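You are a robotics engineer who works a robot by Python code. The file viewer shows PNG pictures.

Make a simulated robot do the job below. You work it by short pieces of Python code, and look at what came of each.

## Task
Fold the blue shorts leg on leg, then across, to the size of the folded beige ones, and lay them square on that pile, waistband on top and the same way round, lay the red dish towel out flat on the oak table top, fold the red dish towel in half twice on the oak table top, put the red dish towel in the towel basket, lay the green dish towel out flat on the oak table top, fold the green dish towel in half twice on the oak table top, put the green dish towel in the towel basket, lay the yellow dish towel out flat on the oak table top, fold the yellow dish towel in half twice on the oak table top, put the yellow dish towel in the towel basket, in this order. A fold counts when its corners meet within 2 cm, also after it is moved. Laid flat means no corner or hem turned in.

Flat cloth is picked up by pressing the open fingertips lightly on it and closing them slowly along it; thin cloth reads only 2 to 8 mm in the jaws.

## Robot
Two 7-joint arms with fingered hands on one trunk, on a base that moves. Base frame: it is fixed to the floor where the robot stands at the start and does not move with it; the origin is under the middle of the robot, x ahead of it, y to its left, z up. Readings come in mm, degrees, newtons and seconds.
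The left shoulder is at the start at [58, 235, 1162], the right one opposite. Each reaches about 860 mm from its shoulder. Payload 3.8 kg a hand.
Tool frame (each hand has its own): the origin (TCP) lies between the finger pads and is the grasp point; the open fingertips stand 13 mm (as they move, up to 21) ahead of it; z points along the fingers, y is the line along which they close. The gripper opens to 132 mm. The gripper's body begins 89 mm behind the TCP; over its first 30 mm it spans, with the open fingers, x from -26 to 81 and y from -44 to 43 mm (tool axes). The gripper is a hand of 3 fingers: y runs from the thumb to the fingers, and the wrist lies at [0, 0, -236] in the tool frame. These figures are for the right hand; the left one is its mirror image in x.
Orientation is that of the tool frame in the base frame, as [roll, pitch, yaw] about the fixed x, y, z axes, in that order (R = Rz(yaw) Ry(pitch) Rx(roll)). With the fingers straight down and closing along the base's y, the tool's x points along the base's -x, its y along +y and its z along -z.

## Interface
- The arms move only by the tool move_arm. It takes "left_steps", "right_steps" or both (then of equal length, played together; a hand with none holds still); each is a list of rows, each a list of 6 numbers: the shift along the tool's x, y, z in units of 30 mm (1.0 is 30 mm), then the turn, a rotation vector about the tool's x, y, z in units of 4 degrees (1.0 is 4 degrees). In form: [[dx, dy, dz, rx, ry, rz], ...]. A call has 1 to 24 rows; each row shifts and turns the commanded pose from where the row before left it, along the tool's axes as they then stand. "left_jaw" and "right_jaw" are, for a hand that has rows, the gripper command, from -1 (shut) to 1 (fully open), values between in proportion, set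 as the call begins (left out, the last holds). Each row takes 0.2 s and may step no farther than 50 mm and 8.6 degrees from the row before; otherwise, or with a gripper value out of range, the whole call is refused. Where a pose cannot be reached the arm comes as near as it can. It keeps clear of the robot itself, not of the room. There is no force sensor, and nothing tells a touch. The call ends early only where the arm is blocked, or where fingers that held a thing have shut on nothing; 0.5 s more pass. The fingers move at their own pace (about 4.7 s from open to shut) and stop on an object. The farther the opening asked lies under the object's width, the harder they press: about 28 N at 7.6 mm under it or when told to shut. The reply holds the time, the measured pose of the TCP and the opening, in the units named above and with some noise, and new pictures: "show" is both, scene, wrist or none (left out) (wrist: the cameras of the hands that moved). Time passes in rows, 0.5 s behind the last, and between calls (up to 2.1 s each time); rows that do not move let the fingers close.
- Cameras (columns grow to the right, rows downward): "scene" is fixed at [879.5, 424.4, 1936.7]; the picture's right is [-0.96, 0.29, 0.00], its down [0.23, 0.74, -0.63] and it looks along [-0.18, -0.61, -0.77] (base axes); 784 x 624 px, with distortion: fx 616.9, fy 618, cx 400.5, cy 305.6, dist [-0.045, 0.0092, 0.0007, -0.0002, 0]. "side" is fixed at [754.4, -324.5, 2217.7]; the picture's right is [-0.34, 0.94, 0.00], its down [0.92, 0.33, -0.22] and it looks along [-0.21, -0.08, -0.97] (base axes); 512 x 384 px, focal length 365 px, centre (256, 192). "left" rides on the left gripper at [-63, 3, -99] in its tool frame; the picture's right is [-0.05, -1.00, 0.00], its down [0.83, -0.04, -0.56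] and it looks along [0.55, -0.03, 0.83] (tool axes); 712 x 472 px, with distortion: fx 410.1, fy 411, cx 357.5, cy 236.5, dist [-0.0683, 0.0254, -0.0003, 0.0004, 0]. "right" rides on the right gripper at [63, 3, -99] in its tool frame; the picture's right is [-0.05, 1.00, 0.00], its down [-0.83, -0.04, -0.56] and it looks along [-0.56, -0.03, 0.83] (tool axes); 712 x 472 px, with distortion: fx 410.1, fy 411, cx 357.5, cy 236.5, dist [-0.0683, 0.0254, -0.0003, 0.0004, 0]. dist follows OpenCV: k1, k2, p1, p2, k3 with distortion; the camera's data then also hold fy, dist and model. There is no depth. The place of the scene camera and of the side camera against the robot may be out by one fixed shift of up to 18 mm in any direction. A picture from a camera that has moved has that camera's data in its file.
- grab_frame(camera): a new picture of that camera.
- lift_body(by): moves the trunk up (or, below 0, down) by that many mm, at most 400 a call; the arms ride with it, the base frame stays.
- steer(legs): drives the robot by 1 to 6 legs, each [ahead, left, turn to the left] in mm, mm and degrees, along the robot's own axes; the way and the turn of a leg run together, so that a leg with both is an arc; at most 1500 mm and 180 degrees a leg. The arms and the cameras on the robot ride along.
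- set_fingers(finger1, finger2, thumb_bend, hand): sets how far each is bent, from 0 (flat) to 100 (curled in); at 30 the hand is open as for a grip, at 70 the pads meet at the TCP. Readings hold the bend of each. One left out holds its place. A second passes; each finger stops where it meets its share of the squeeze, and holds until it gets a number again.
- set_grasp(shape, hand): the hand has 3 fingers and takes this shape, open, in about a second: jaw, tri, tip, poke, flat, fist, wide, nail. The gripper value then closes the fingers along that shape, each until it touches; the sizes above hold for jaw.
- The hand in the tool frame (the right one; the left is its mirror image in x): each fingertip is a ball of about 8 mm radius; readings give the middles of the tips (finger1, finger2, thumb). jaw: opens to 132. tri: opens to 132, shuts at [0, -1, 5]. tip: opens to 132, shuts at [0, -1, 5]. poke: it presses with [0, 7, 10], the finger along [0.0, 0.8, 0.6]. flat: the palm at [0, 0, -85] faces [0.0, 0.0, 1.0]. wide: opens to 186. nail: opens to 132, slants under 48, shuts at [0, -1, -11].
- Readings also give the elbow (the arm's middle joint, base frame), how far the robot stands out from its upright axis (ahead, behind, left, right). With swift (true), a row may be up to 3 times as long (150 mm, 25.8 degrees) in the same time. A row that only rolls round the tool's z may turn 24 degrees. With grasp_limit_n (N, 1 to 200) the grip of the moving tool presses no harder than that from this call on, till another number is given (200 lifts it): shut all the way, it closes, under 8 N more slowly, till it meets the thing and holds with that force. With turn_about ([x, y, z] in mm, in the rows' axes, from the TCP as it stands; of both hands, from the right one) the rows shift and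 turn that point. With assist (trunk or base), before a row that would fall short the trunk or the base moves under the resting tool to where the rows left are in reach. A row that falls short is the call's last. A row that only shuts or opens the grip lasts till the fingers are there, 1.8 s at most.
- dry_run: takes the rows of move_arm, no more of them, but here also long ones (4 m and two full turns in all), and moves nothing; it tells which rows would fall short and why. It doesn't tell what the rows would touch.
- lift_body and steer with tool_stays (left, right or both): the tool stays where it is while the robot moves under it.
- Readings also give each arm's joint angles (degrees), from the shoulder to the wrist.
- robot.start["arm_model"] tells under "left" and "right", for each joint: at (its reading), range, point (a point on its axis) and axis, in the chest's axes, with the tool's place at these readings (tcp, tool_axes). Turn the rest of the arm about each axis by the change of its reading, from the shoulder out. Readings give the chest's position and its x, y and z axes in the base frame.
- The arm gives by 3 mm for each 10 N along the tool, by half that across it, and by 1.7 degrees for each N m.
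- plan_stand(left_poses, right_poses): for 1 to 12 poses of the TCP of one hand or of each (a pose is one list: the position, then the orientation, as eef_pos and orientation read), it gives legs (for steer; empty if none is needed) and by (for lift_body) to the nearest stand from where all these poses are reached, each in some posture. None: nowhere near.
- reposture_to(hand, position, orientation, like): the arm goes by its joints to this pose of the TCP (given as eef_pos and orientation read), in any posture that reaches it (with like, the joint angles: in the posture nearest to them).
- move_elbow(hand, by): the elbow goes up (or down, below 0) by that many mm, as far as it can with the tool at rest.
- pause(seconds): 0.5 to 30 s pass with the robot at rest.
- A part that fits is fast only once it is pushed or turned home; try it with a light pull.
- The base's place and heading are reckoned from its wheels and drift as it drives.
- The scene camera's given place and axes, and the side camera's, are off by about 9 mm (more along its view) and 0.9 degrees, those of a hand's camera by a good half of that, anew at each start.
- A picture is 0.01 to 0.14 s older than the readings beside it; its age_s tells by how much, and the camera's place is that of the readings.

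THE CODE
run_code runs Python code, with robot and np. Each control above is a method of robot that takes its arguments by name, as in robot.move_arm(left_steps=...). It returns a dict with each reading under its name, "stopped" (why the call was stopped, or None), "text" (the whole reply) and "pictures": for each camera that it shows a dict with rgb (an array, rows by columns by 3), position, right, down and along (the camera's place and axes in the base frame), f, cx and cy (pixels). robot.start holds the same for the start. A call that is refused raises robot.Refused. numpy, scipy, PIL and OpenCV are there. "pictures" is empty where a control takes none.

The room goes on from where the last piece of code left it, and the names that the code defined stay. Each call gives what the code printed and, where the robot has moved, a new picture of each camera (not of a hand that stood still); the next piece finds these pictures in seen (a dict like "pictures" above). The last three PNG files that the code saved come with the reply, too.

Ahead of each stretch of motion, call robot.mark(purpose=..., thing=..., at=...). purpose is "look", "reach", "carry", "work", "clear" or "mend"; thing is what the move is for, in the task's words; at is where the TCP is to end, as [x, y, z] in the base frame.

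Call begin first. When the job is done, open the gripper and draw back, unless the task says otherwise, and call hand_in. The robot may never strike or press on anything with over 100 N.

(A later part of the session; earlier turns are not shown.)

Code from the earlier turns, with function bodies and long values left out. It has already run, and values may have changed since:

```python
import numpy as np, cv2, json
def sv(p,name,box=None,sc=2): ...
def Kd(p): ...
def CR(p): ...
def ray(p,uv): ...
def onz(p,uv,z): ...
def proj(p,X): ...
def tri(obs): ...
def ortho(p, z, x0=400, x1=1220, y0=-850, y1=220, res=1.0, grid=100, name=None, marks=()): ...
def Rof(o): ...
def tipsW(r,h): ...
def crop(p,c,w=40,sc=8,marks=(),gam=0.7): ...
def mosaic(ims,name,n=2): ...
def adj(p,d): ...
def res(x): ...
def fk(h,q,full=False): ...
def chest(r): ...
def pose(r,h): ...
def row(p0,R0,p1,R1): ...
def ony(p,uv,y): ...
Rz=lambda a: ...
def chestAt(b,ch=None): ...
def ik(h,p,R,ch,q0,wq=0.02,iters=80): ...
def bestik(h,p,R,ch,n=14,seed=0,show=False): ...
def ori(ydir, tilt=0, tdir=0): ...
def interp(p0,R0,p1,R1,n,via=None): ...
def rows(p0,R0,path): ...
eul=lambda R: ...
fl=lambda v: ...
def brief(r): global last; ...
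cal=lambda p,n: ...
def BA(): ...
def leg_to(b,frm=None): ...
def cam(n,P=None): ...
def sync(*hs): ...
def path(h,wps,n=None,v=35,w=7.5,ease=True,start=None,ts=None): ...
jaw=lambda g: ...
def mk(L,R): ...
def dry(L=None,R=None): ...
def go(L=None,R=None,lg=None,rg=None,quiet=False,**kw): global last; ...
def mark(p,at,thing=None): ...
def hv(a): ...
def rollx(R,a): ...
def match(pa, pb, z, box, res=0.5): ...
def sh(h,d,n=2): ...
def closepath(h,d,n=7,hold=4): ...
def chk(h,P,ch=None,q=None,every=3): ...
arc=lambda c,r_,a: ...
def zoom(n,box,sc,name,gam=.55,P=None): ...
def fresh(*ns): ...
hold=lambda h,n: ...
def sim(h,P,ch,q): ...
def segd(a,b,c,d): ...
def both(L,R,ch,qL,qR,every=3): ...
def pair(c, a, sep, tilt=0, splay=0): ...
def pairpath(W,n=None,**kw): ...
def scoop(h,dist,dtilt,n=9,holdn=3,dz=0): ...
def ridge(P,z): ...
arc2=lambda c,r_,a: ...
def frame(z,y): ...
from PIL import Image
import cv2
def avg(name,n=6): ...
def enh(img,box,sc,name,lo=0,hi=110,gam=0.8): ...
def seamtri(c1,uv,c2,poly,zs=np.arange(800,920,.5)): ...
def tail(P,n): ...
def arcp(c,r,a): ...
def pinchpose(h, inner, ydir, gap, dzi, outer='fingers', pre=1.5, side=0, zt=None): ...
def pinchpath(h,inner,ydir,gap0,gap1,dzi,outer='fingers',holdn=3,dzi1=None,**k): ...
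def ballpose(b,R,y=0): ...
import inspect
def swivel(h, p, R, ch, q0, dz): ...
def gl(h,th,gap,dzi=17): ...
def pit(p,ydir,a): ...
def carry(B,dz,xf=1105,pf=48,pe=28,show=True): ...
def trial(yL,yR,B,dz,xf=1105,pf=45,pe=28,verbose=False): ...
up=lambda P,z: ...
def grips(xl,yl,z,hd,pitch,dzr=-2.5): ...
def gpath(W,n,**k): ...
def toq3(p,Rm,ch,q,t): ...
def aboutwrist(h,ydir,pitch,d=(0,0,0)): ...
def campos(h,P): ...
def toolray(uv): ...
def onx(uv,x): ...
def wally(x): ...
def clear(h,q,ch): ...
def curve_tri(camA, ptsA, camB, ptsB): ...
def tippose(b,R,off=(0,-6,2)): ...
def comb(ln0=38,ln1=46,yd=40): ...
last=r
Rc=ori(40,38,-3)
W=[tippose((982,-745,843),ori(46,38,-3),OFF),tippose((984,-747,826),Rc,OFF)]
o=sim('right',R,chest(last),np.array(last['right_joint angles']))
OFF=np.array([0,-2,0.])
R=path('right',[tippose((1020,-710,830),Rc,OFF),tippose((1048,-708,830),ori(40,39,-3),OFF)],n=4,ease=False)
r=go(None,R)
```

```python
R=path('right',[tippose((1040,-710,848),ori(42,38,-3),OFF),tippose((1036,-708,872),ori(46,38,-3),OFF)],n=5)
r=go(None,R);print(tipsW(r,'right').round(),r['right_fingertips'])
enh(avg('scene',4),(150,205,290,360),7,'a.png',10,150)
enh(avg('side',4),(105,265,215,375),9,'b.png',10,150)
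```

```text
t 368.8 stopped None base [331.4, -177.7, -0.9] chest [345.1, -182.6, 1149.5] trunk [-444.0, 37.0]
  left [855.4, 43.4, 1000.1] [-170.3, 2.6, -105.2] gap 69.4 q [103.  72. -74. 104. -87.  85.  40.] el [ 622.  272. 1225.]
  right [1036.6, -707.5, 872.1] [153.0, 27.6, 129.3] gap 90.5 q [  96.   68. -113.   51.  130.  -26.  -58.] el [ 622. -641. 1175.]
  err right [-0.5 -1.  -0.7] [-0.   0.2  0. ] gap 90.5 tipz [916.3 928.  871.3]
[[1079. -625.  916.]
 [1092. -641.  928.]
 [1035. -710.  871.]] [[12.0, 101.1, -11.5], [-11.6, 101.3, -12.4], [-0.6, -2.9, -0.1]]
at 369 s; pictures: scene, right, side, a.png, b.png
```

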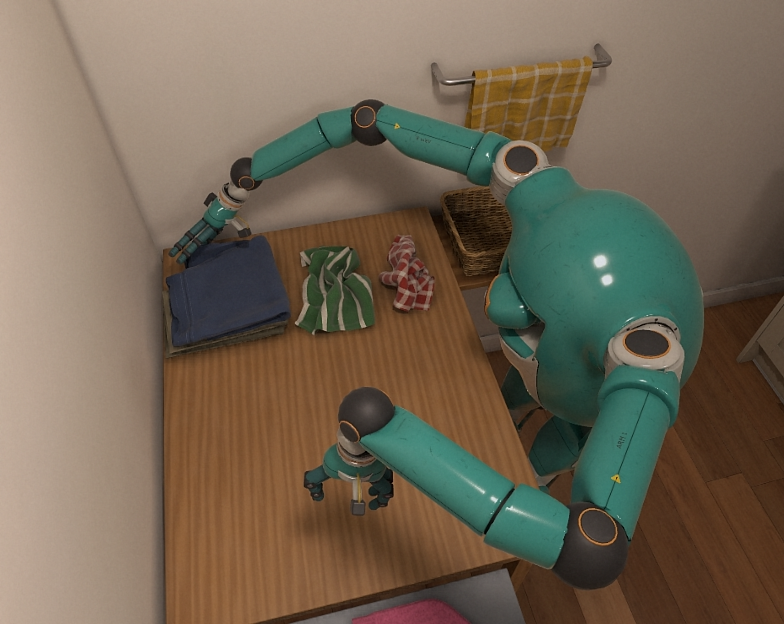

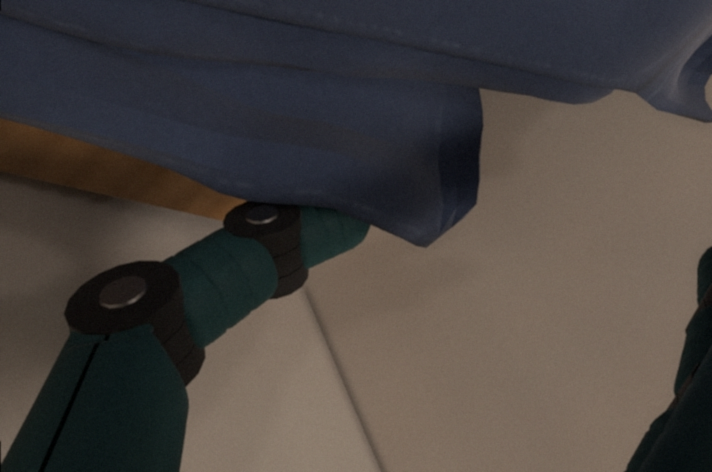

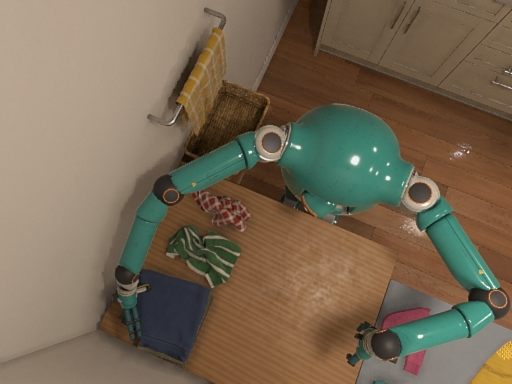

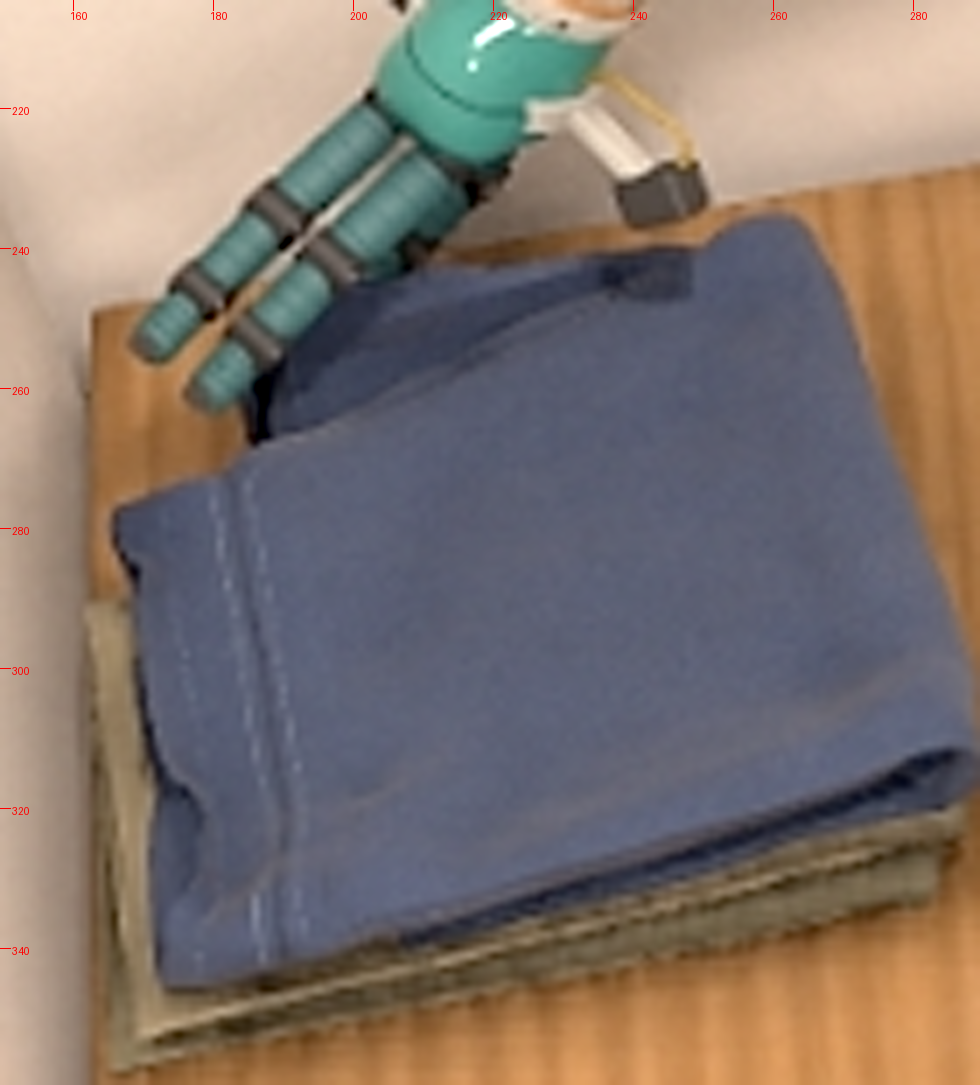

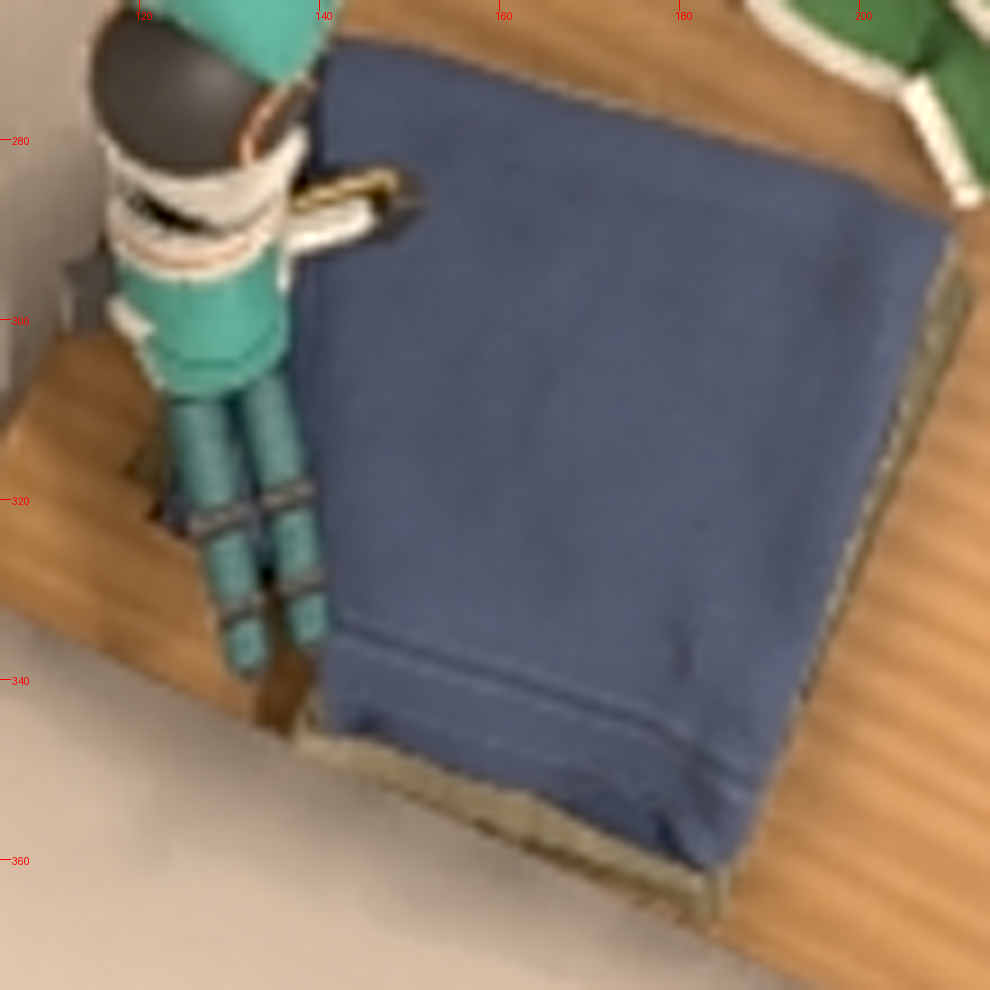

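```python
def campose(C,Rm,h='right'): return (np.array(C,float)-Rm@np.array([63 if h=='right' else -63,3,-99.]),Rm)
LK=campose((962,-783,890),ori(140,68,2))
MID=(np.array([1035,-730,940.]),ori(92,53,0))
pts={'fPIP':[12,41,-44],'fPIP2':[-12,41,-44],'tPIP':[0,-44,-42],'palm+':[0,46,-100],'palm-':[0,-46,-100],'cam':[63,3,-99],'wr':[0,0,-236]}
for w in (MID,LK): print(w[0].round(),{k:tuple((w[0]+w[1]@np.array(v)).round()) for k,v in pts.items()})
R=path('right',[MID,LK],n=18)
o=sim('right',R,chest(last),np.array(last['right_joint angles']))
for a in o[1::2]: print(round(a[0]),a[1].round(),a[2].round(),clear('right',a[1],chest(last)))
dry(None,R)
```

```text
[1035. -730.  940.] {'fPIP': (np.float64(992.0), np.float64(-689.0), np.float64(956.0)), 'fPIP2': (np.float64(1006.0), np.float64(-689.0), np.float64(975.0)), 'tPIP': (np.float64(1002.0), np.float64(-774.0), np.float64(967.0)), 'palm+': (np.float64(954.0), np.float64(-684.0), np.float64(999.0)), 'palm-': (np.float64(956.0), np.float64(-776.0), np.float64(1001.0)), 'cam': (np.float64(918.0), np.float64(-729.0), np.float64(949.0)), 'wr': (np.float64(847.0), np.float64(-730.0), np.float64(1082.0))}
[1069. -734.  894.] {'fPIP': (np.float64(1013.0), np.float64(-718.0), np.float64(875.0)), 'fPIP2': (np.float64(1018.0), np.float64(-700.0), np.float64(890.0)), 'tPIP': (np.float64(1043.0), np.float64(-765.0), np.float64(940.0)), 'palm+': (np.float64(962.0), np.float64(-707.0), np.float64(900.0)), 'palm-': (np.float64(990.0), np.float64(-768.0), np.float64(963.0)), 'cam': (np.float64(962.0), np.float64(-783.0), np.float64(890.0)), 'wr': (np.float64(850.0), np.float64(-742.0), np.float64(982.0))}
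0 [  98.   72. -113.   55.  126.  -23.  -62.] [ 612. -651. 1189.] (110, 86, 55)
0 [ 100.   75. -113.   59.  122.  -20.  -70.] [ 598. -662. 1199.] (95, 74, 48)
0 [  98.   78. -109.   62.  120.  -18.  -82.] [ 585. -673. 1199.] (82, 63, 39)
0 [  93.   80. -102.   63.  120.  -16.  -96.] [ 573. -682. 1191.] (70, 52, 29)
0 [  89.   81.  -97.   64.  119.  -12. -108.] [ 566. -688. 1183.] (63, 46, 26)
0 [  84.   81.  -92.   64.  117.   -8. -118.] [ 564. -691. 1170.] (63, 44, 26)
0 [  74.   78.  -78.   62.  115.   -7. -134.] [ 562. -692. 1139.] (70, 42, 23)
0 [  61.   71.  -55.   55.  115.  -10. -159.] [ 561. -685. 1087.] (95, 49, 18)
4 [  51.   57.  -18.   49.   90.  -22. -172.] [ 563. -657. 1018.] (144, 77, 18)
every row is in reach
at 369 s; pictures: scene, side
```

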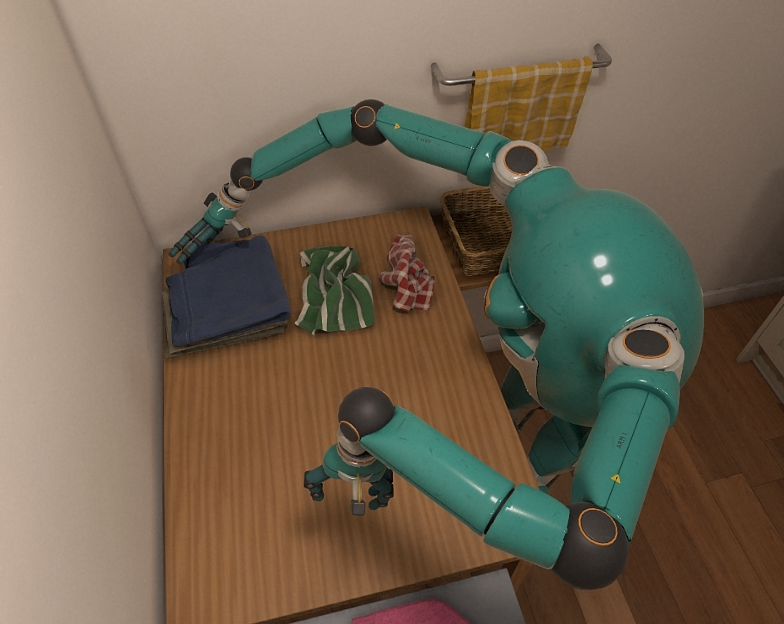

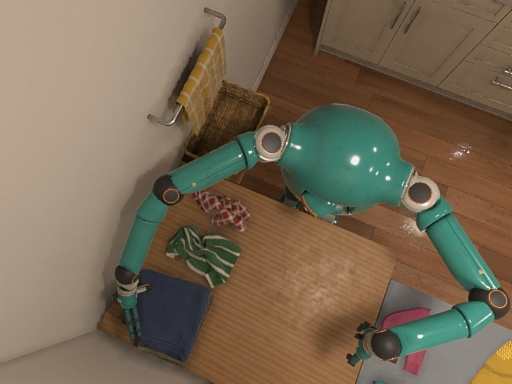

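```python
LK=campose((968,-784,902),ori(130,59,0))
MID=(np.array([1045,-728,935.]),ori(88,48,0))
for w in (MID,LK): print(w[0].round(),{k:(w[0]+w[1]@np.array(v)).round().tolist() for k,v in pts.items()})
R=path('right',[MID,LK],n=15)
o=sim('right',R,chest(last),np.array(last['right_joint angles']))
for a in o[0::2]: print(round(a[0]),a[1].round(),a[2].round(),clear('right',a[1],chest(last)))
dry(None,R)
```

```text
[1045. -728.  935.] {'fPIP': [1005.0, -687.0, 957.0], 'fPIP2': [1021.0, -687.0, 974.0], 'tPIP': [1013.0, -772.0, 962.0], 'palm+': [972.0, -682.0, 1003.0], 'palm-': [970.0, -774.0, 1001.0], 'cam': [929.0, -723.0, 955.0], 'wr': [870.0, -728.0, 1093.0]}
[1079. -746.  894.] {'fPIP': [1023.0, -722.0, 886.0], 'fPIP2': [1032.0, -707.0, 902.0], 'tPIP': [1057.0, -780.0, 940.0], 'palm+': [978.0, -711.0, 920.0], 'palm-': [1008.0, -781.0, 971.0], 'cam': [968.0, -784.0, 902.0], 'wr': [876.0, -746.0, 1016.0]}
0 [  97.   69. -113.   52.  128.  -26.  -59.] [ 619. -644. 1180.] (118, 93, 57)
0 [  99.   73. -111.   56.  125.  -24.  -69.] [ 607. -655. 1192.] (105, 82, 51)
0 [  97.   75. -107.   57.  123.  -23.  -82.] [ 597. -663. 1194.] (95, 73, 42)
0 [  94.   76. -100.   56.  124.  -23.  -99.] [ 590. -670. 1185.] (88, 66, 31)
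0 [  90.   76.  -96.   56.  123.  -20. -112.] [ 588. -673. 1176.] (85, 63, 27)
0 [  85.   75.  -90.   53.  123.  -17. -127.] [ 589. -673. 1157.] (90, 63, 23)
0 [  77.   71.  -78.   47.  126.  -17. -148.] [ 594. -667. 1125.] (104, 69, 17)
0 [  70.   65.  -62.   39.  124.  -20. -167.] [ 601. -654. 1089.] (126, 82, 11)
every row is in reach
at 369 s; pictures: scene, side
```

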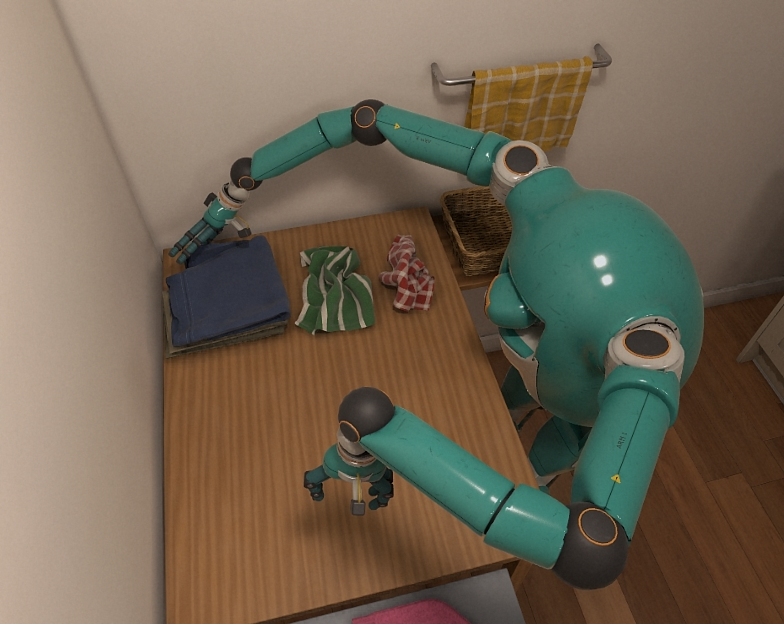

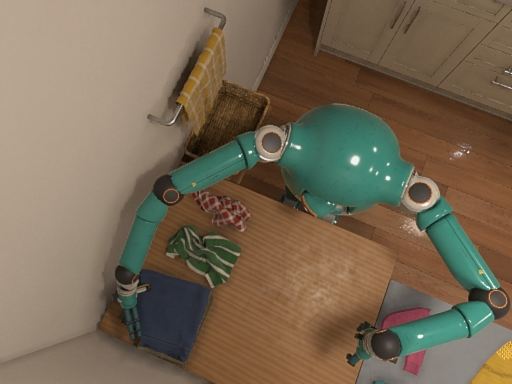

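```python
r=robot.set_grasp(shape='jaw',hand='right');last=r
MID=(np.array([1040,-712,935.]),ori(80,46,0));LK=campose((968,-782,902),ori(127,59,0))
mark('look',LK[0])
r=go(None,path('right',[MID],n=8),rg=14);print(r['right_fingertips'])
```

```text
t 371.8 stopped None base [331.4, -177.7, -0.9] chest [345.1, -182.5, 1149.5] trunk [-444.0, 37.0]
  left [855.4, 43.5, 1000.0] [-170.3, 2.6, -105.2] gap 69.4 q [103.  72. -74. 104. -87.  85.  40.] el [ 622.  272. 1225.]
  right [1039.7, -712.1, 934.9] [170.1, 45.1, 166.0] gap 17.9 q [  96.   77. -103.   60.  120.  -23.  -87.] el [ 589. -670. 1194.]
  err right [-0.3 -0.1 -0.1] [-0.2  0.1  0. ] gap 17.9 tipz [924.3 941.9 929.3]
[[12.0, 15.0, 5.7], [-11.8, 16.1, 4.7], [0.2, -20.0, 4.3]]
at 372 s; pictures: scene, right, side
```

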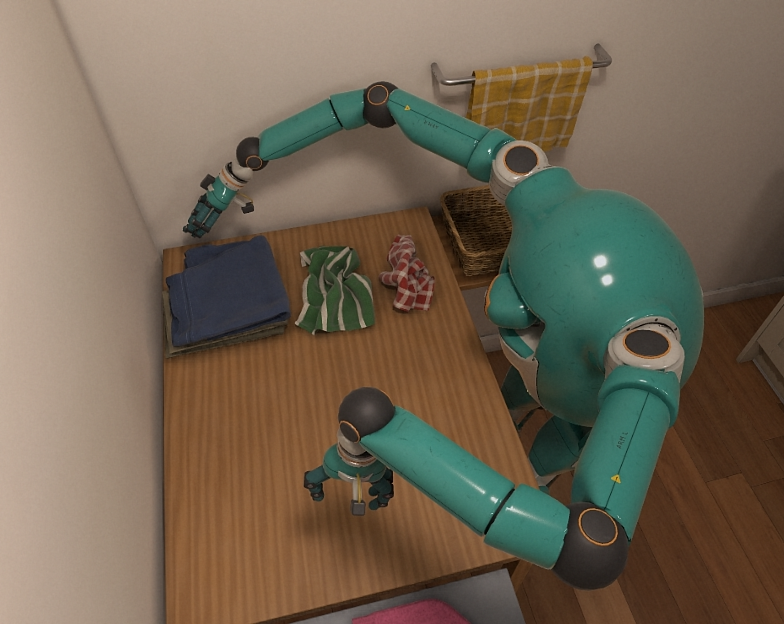

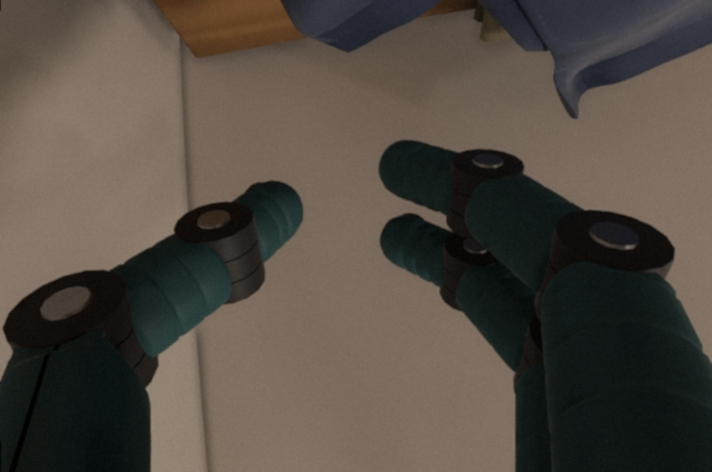

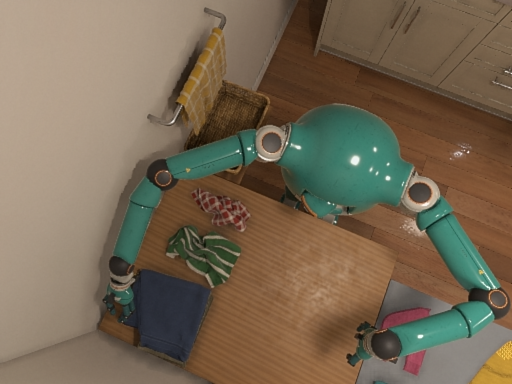

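```python
if last['right_finger_gap']<70:
    R=path('right',[LK],n=9)
    r=go(None,R);print(clear('right',np.array(r['right_joint angles']),chest(r)))
    enh(avg('right',6),(300,0,712,300),2.6,'a.png',0,80,.7)
```

```text
t 374.1 stopped None base [331.4, -177.7, -0.9] chest [344.8, -182.5, 1149.9] trunk [-444.0, 37.0]
  left [855.4, 43.5, 1000.3] [-170.3, 2.6, -105.2] gap 69.4 q [103.  72. -74. 104. -87.  85.  40.] el [ 622.  272. 1225.]
  right [1078.9, -747.1, 894.9] [-135.1, 43.3, -124.7] gap 14.0 q [  71.   65.  -64.   38.  127.  -20. -166.] el [ 602. -653. 1091.]
  err right [-0.8 -0.6 -0.8] [ 0.1  0.  -0.2] gap 14.0 tipz [876.8 893.2 901. ]
(126, 84, 10)
at 374 s; pictures: scene, right, side, a.png
```

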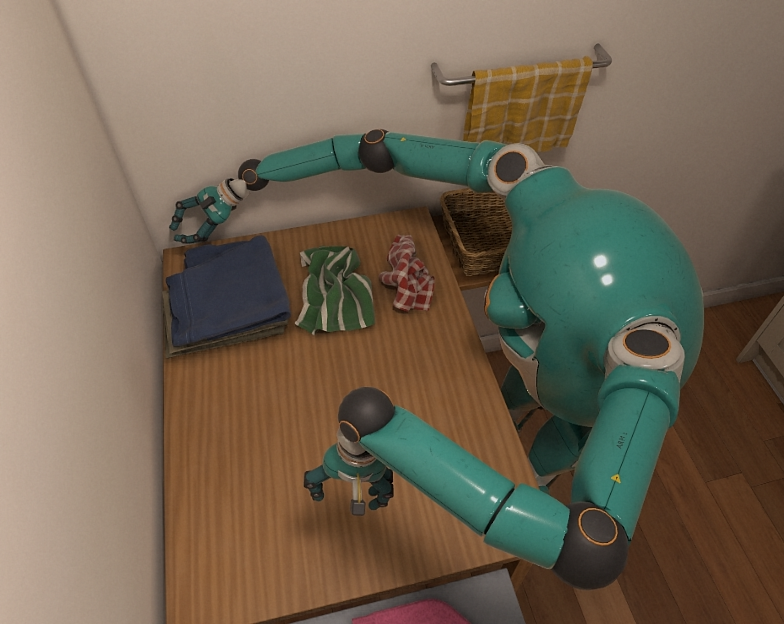

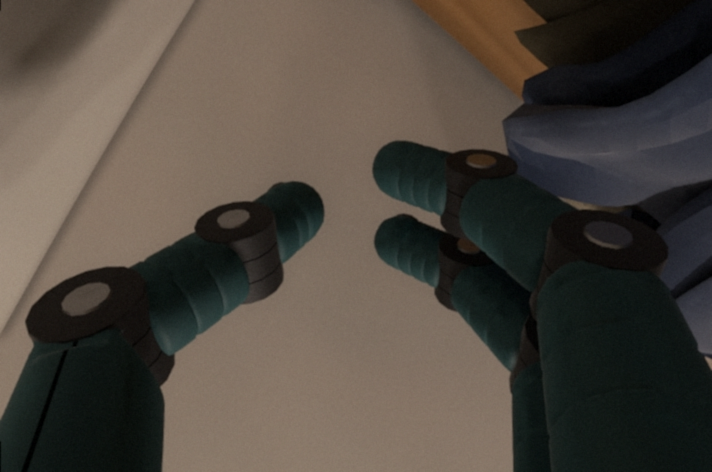

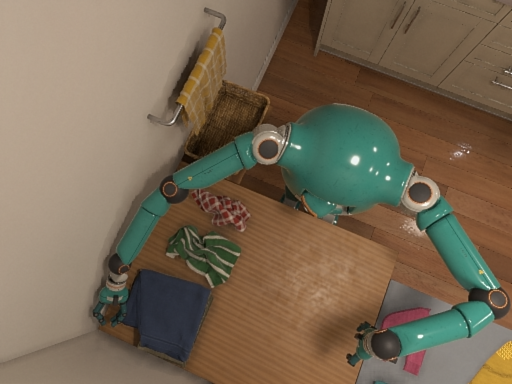

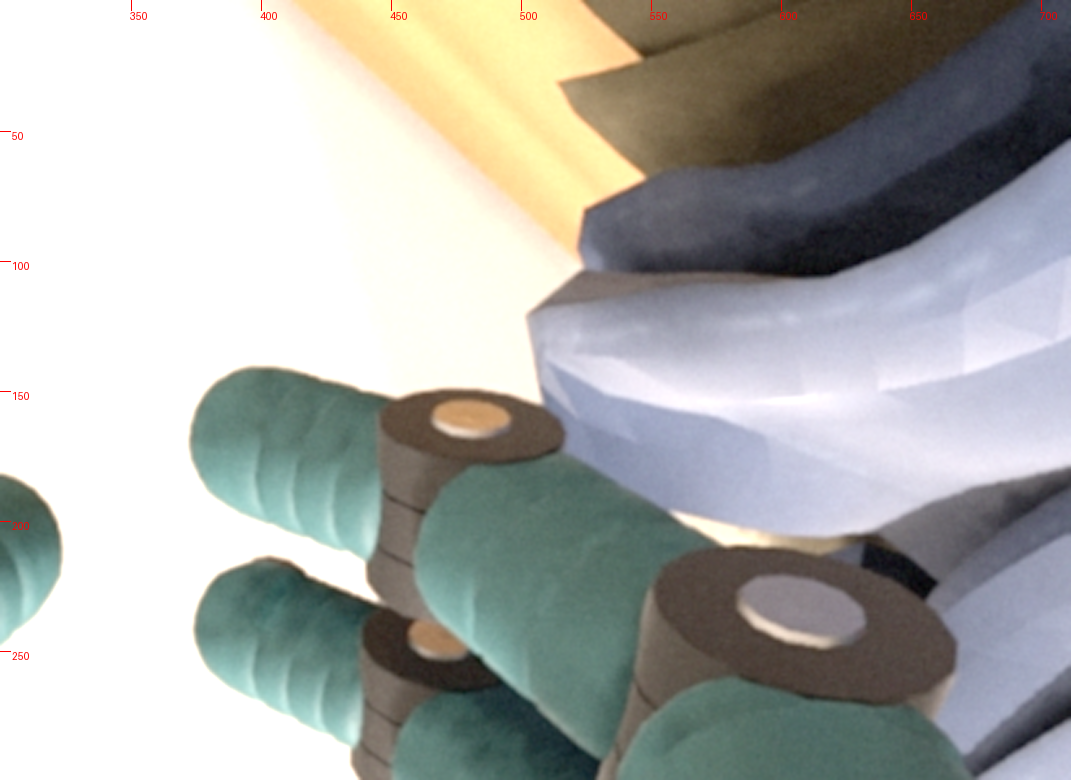

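```python
def virt(name,target,fov=50,size=(1000,750),out='a.png',img=None,hi=80,gam=.7,P=None):
    # re-render a camera's picture as an upright view aimed at target
    p=P or cam(name);img=p['rgb'] if img is None else img
    a=np.array(target,float)-p['position'];a/=np.linalg.norm(a);rt=np.cross(a,[0,0,1.]);rt/=np.linalg.norm(rt);dn=np.cross(a,rt)
    f=size[0]/2/np.tan(np.radians(fov/2));u,v=np.meshgrid(np.arange(size[0])-size[0]/2,np.arange(size[1])-size[1]/2)
    D=(a*f+u[...,None]*rt+v[...,None]*dn).reshape(-1,3);uv=np.array(proj(p,p['position']+D)).reshape(size[1],size[0],2).astype('f4')
    im=cv2.remap(img.astype('f4'),uv[...,0],uv[...,1],cv2.INTER_CUBIC)
    Image.fromarray((np.clip(im/hi,0,1)**gam*255).astype('u1')).save(out);return uv
A_r=avg('right',8);fresh('scene','side')
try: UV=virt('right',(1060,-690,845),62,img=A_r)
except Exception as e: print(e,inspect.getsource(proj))
S_,D_,R_=cam('scene'),cam('side'),cam('right');print(R_['position'])
for nm,uv in(('N corner',(523,82)),('N corner2',(522,100)),('top corner',(502,121)),('beige',(514,31)),('N edge',(600,61)),('N edge',(690,2)),('top edge',(620,106)),('top edge',(710,53))):
    print(nm,[onz(R_,uv,z).round().tolist() for z in(810,820,830,840,850,860)])
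enh(avg('scene',6),(160,232,250,300),11,'b.png',10,130)
enh(avg('side',6),(112,285,182,355),13,'c.png',10,150)
```

```text
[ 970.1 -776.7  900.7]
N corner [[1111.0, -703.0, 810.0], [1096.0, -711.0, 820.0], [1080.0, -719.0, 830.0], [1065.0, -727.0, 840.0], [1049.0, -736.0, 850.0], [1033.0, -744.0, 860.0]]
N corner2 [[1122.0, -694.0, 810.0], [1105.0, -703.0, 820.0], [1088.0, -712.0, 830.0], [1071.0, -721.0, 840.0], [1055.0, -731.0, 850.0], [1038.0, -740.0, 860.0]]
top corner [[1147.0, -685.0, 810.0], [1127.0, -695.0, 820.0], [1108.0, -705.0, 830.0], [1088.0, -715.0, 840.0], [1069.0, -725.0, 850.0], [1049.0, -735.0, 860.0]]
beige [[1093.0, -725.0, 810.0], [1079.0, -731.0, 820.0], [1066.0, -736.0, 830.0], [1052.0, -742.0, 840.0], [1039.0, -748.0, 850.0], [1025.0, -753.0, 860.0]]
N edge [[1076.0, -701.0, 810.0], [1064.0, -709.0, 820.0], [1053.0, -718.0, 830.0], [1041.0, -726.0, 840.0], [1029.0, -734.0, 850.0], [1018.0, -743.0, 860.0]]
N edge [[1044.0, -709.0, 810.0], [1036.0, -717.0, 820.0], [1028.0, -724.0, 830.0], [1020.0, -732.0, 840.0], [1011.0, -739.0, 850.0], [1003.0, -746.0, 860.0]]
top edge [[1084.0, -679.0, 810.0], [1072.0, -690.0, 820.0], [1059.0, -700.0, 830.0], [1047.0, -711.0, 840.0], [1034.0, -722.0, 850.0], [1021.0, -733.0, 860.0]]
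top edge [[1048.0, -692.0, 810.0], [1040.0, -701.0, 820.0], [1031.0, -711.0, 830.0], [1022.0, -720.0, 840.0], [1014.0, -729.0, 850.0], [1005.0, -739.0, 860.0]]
at 374 s; pictures: a.png, b.png, c.png
```

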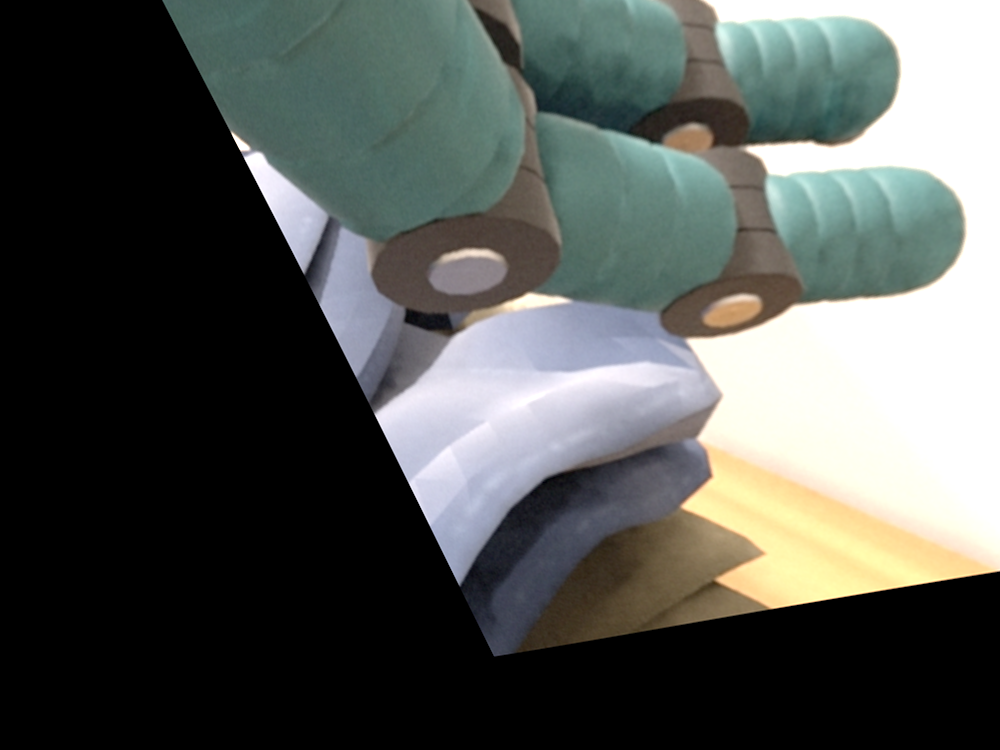

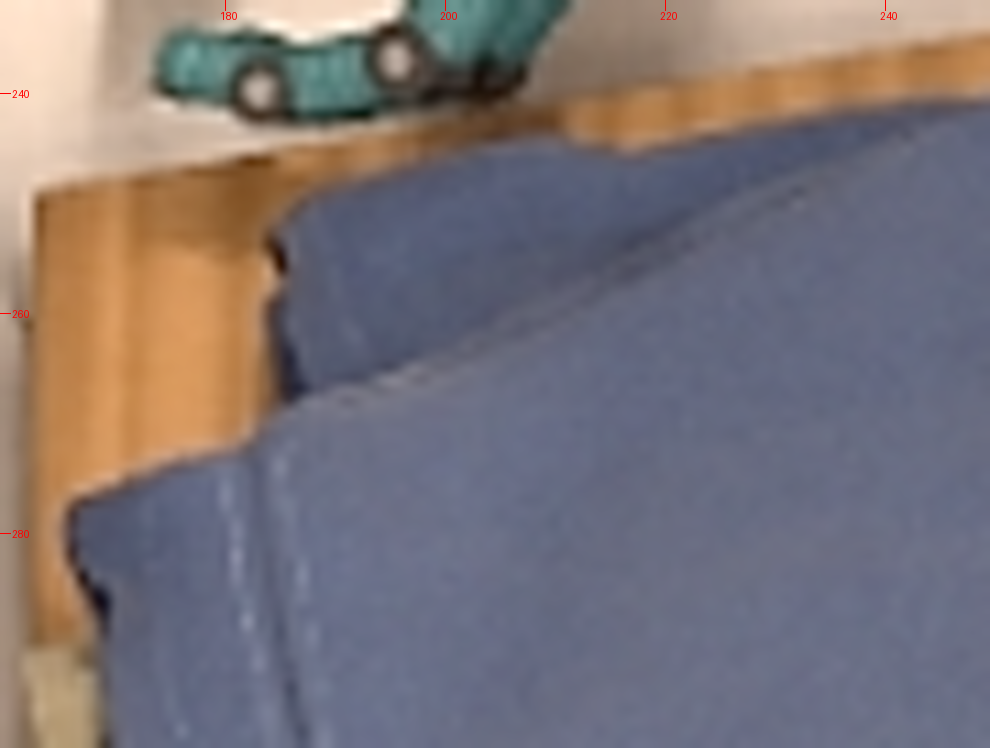

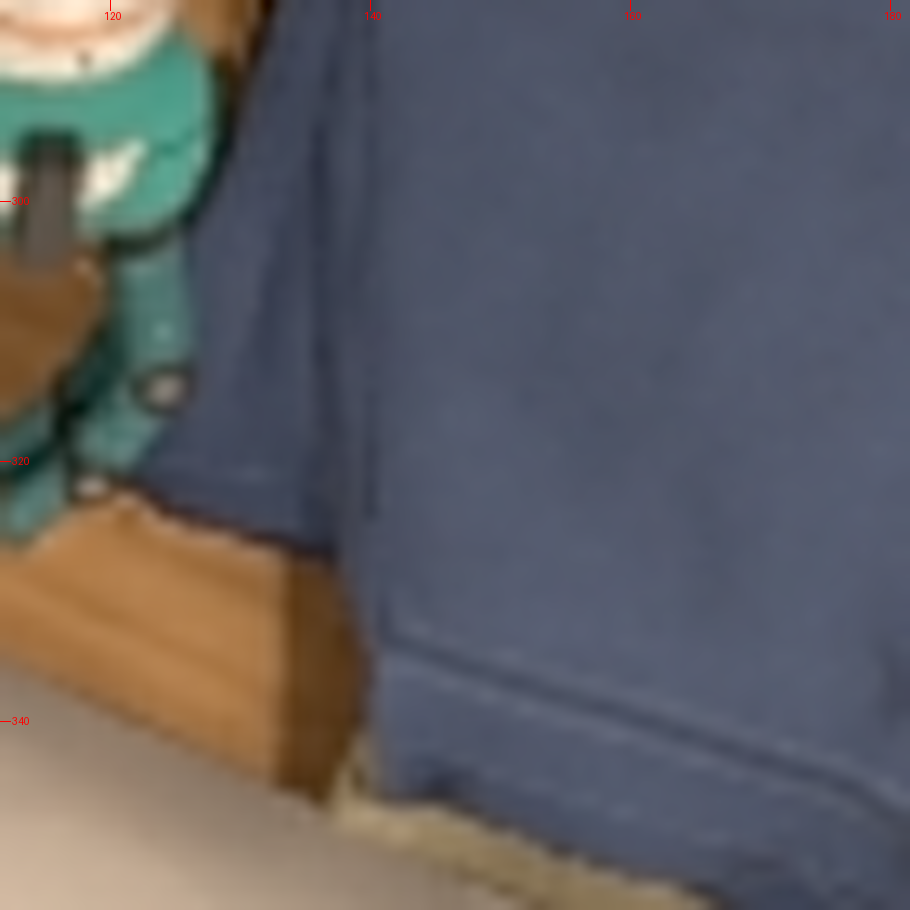

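```python
def fakecam(h,P):
    c=dict(cam(h));p0,R0=pose(last,h);T=P[1]@R0.T
    c['position']=P[0]+T@(c['position']-p0)
    for k in('right','down','along'): c[k]=T@np.array(c[k])
    return c
for C,yd,pt,hd in(((975,-765,925),105,52,0),((985,-770,915),112,55,3),((990,-765,915),100,52,5),((1000,-765,912),105,56,6)):
    P=campose(C,ori(yd,pt,hd));c=fakecam('right',P)
    o=sim('right',path('right',[P],n=5),chest(last),np.array(last['right_joint angles']))[-1]
    print(P[0].round(),[np.round(proj(c,np.array(x,float))).tolist() for x in((1110,-615,888),(1110,-635,835),(1075,-640,865))],round(o[0]),o[1].round(),clear('right',o[1],chest(last)),(P[0]+P[1]@np.array([0,-44,-42])).round())
```

```text
[1091. -752.  913.] [[708.0, 233.0], [676.0, 87.0], [759.0, 130.0]] 0 [  83.   55.  -72.   13.  133.  -36. -151.] (170, 143, 7) [1065. -794.  947.]
[1100. -746.  908.] [[685.0, 259.0], [672.0, 109.0], [755.0, 168.0]] 5 [  81.   53.  -64.   11.  134.  -36. -164.] (174, 147, 7) [1076. -789.  944.]
[1106. -752.  904.] [[755.0, 199.0], [698.0, 41.0], [819.0, 76.0]] 19 [  82.   53.  -71.   11.  138.  -36. -149.] (174, 148, 9) [1079. -799.  933.]
[1116. -746.  909.] [[751.0, 202.0], [715.0, 29.0], [848.0, 76.0]] 19 [  81.   53.  -66.   11.  139.  -34. -158.] (176, 149, 12) [1090. -792.  938.]
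at 374 s; pictures: none, as the robot has not moved
```

```python
res=[]
for cx in(915,935,955):
  for cy in(-740,-755,-770):
    for cz in(905,925):
      for yd in(75,85,95,105):
        for pt in(50,56,62):
          for hd in(0,6,12):
            P=campose((cx,cy,cz),ori(yd,pt,hd));c=fakecam('right',P)
            uv=np.array([proj(c,np.array(x,float)) for x in((1110,-615,890),(1110,-635,830),(1075,-640,865))])
            wr=P[0]-236*P[1][:,2];tp=P[0]+P[1]@np.array([0,-44,-42])
            if (uv[:,0]<690).all() and (uv[:,1]>10).all() and (uv[1:,1]<135).all() and uv[0,1]<165 and wr[1]>-748 and tp[1]>-795 and P[0][2]>890: res.append((round((-630-cy)/(1110-cx),2),cx,cy,cz,yd,pt,hd,uv.round().tolist(),P[0].round().tolist()))
res.sort(key=lambda r:-r[0])
for x in res[:12]: print(x)
```

```text
(0.56, 915, -740, 925, 105, 62, 6, [[544.0, 143.0], [523.0, 14.0], [548.0, 64.0]], [1030.0, -721.0, 934.0])
at 374 s; pictures: none, as the robot has not moved
```

```python
enh(A_r,(540,150,712,400),4,'a.png',0,80,.7)
for uv in((613,213),(622,211),(633,209),(645,212),(660,224)):
    print(uv,[onz(R_,uv,z).round().tolist() for z in(825,835,845,855)])
print('W1',tri([(S_,(165.5,278)),(D_,(140.5,345.5))]))
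print('beige corner',tri([(S_,(161.7,290.5)),(D_,(137,347.5))]))
print('band seam',tri([(S_,(182.5,272.5)),(D_,(140.5,333))]))
for uv in((570,200),(600,209)): print(uv,onz(R_,uv,822).round())
```

```text
(613, 213) [[1119.0, -624.0, 825.0], [1099.0, -644.0, 835.0], [1080.0, -664.0, 845.0], [1060.0, -684.0, 855.0]]
(622, 211) [[1112.0, -626.0, 825.0], [1094.0, -646.0, 835.0], [1075.0, -666.0, 845.0], [1056.0, -686.0, 855.0]]
(633, 209) [[1105.0, -629.0, 825.0], [1087.0, -649.0, 835.0], [1069.0, -668.0, 845.0], [1051.0, -688.0, 855.0]]
(645, 212) [[1100.0, -627.0, 825.0], [1083.0, -647.0, 835.0], [1066.0, -667.0, 845.0], [1049.0, -686.0, 855.0]]
(660, 224) [[1100.0, -617.0, 825.0], [1083.0, -638.0, 835.0], [1066.0, -659.0, 845.0], [1048.0, -680.0, 855.0]]
W1 (array([1119.4, -605.4,  882.4]), [1.6163034084808026, 1.6163034084805075])
beige corner (array([1144.7, -627. ,  822.8]), [0.6783415009115574, 0.6783415009115721])
band seam (array([1084.6, -624.5,  869.8]), [0.5386058884568939, 0.5386058884569159])
(570, 200) [1144. -629.  822.]
(600, 209) [1130. -621.  822.]
at 374 s; pictures: a.png
```

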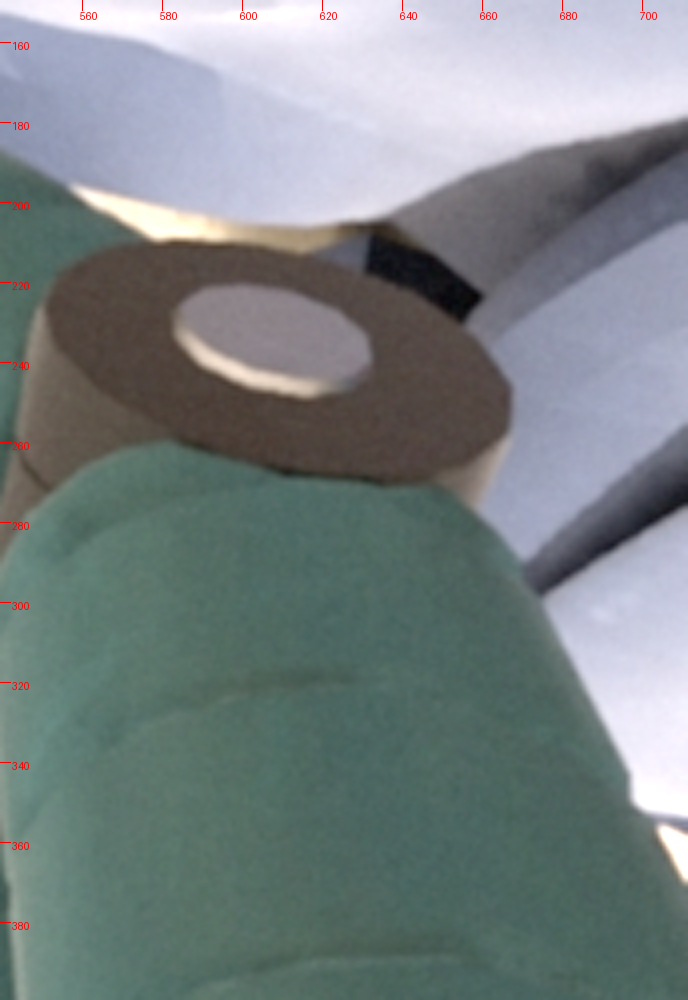

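```python
C1=dict(cam('right'));C1['rgb']=A_r.copy()
for C,yd,pt,hd in(((975,-757,965),128,50,0),((985,-762,960),128,50,0),((985,-762,975),130,46,0),((995,-765,965),125,50,0)):
    P=campose(C,ori(yd,pt,hd));c=fakecam('right',P)
    o=sim('right',path('right',[P],n=5),chest(last),np.array(last['right_joint angles']))[-1]
    print(P[0].round(),[np.round(proj(c,np.array(x,float))).tolist() for x in((1112,-615,882),(1105,-629,825),(1138,-637,820),(1075,-722,847))],round(o[0]),o[1].round(),clear('right',o[1],chest(last)))
```

```text
[1084. -721.  941.] [[575.0, 229.0], [611.0, 105.0], [547.0, 107.0], [493.0, -48.0]] 0 [  87.   68.  -83.   41.  120.  -29. -147.] (122, 92, 37)
[1094. -726.  936.] [[598.0, 244.0], [635.0, 114.0], [565.0, 115.0], [523.0, -45.0]] 0 [  85.   63.  -79.   32.  122.  -32. -154.] (141, 111, 33)
[1091. -724.  942.] [[580.0, 239.0], [611.0, 118.0], [546.0, 121.0], [511.0, -40.0]] 0 [  88.   61.  -80.   27.  121.  -39. -156.] (151, 124, 35)
[1105. -731.  942.] [[644.0, 225.0], [678.0, 85.0], [599.0, 92.0], [566.0, -89.0]] 1 [  88.   53.  -72.   11.  125.  -40. -164.] (177, 158, 29)
at 374 s; pictures: none, as the robot has not moved
```

```python
P=campose((978,-760,962),ori(128,50,0))
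r=go(None,path('right',[P],n=4))
A_r=avg('right',8);enh(A_r,(470,20,712,260),4.2,'a.png',0,80,.7)
virt('right',(1105,-630,850),40,img=A_r,out='b.png');
```

```text
t 375.5 stopped None base [331.4, -177.7, -0.9] chest [344.9, -182.6, 1149.8] trunk [-444.0, 37.0]
  left [855.4, 43.3, 1000.0] [-170.3, 2.6, -105.2] gap 69.4 q [103.  72. -74. 104. -87.  85.  40.] el [ 622.  272. 1225.]
  right [1086.4, -723.7, 937.2] [-143.7, 37.1, -129.6] gap 14.0 q [  84.   66.  -77.   39.  116.  -31. -148.] el [ 622. -642. 1138.]
  err right [-0.5 -0.1 -0.6] [-0.   0.  -0.2] gap 14.0 tipz [919.9 934.5 942.2]
at 376 s; pictures: scene, right, side, a.png, b.png
```

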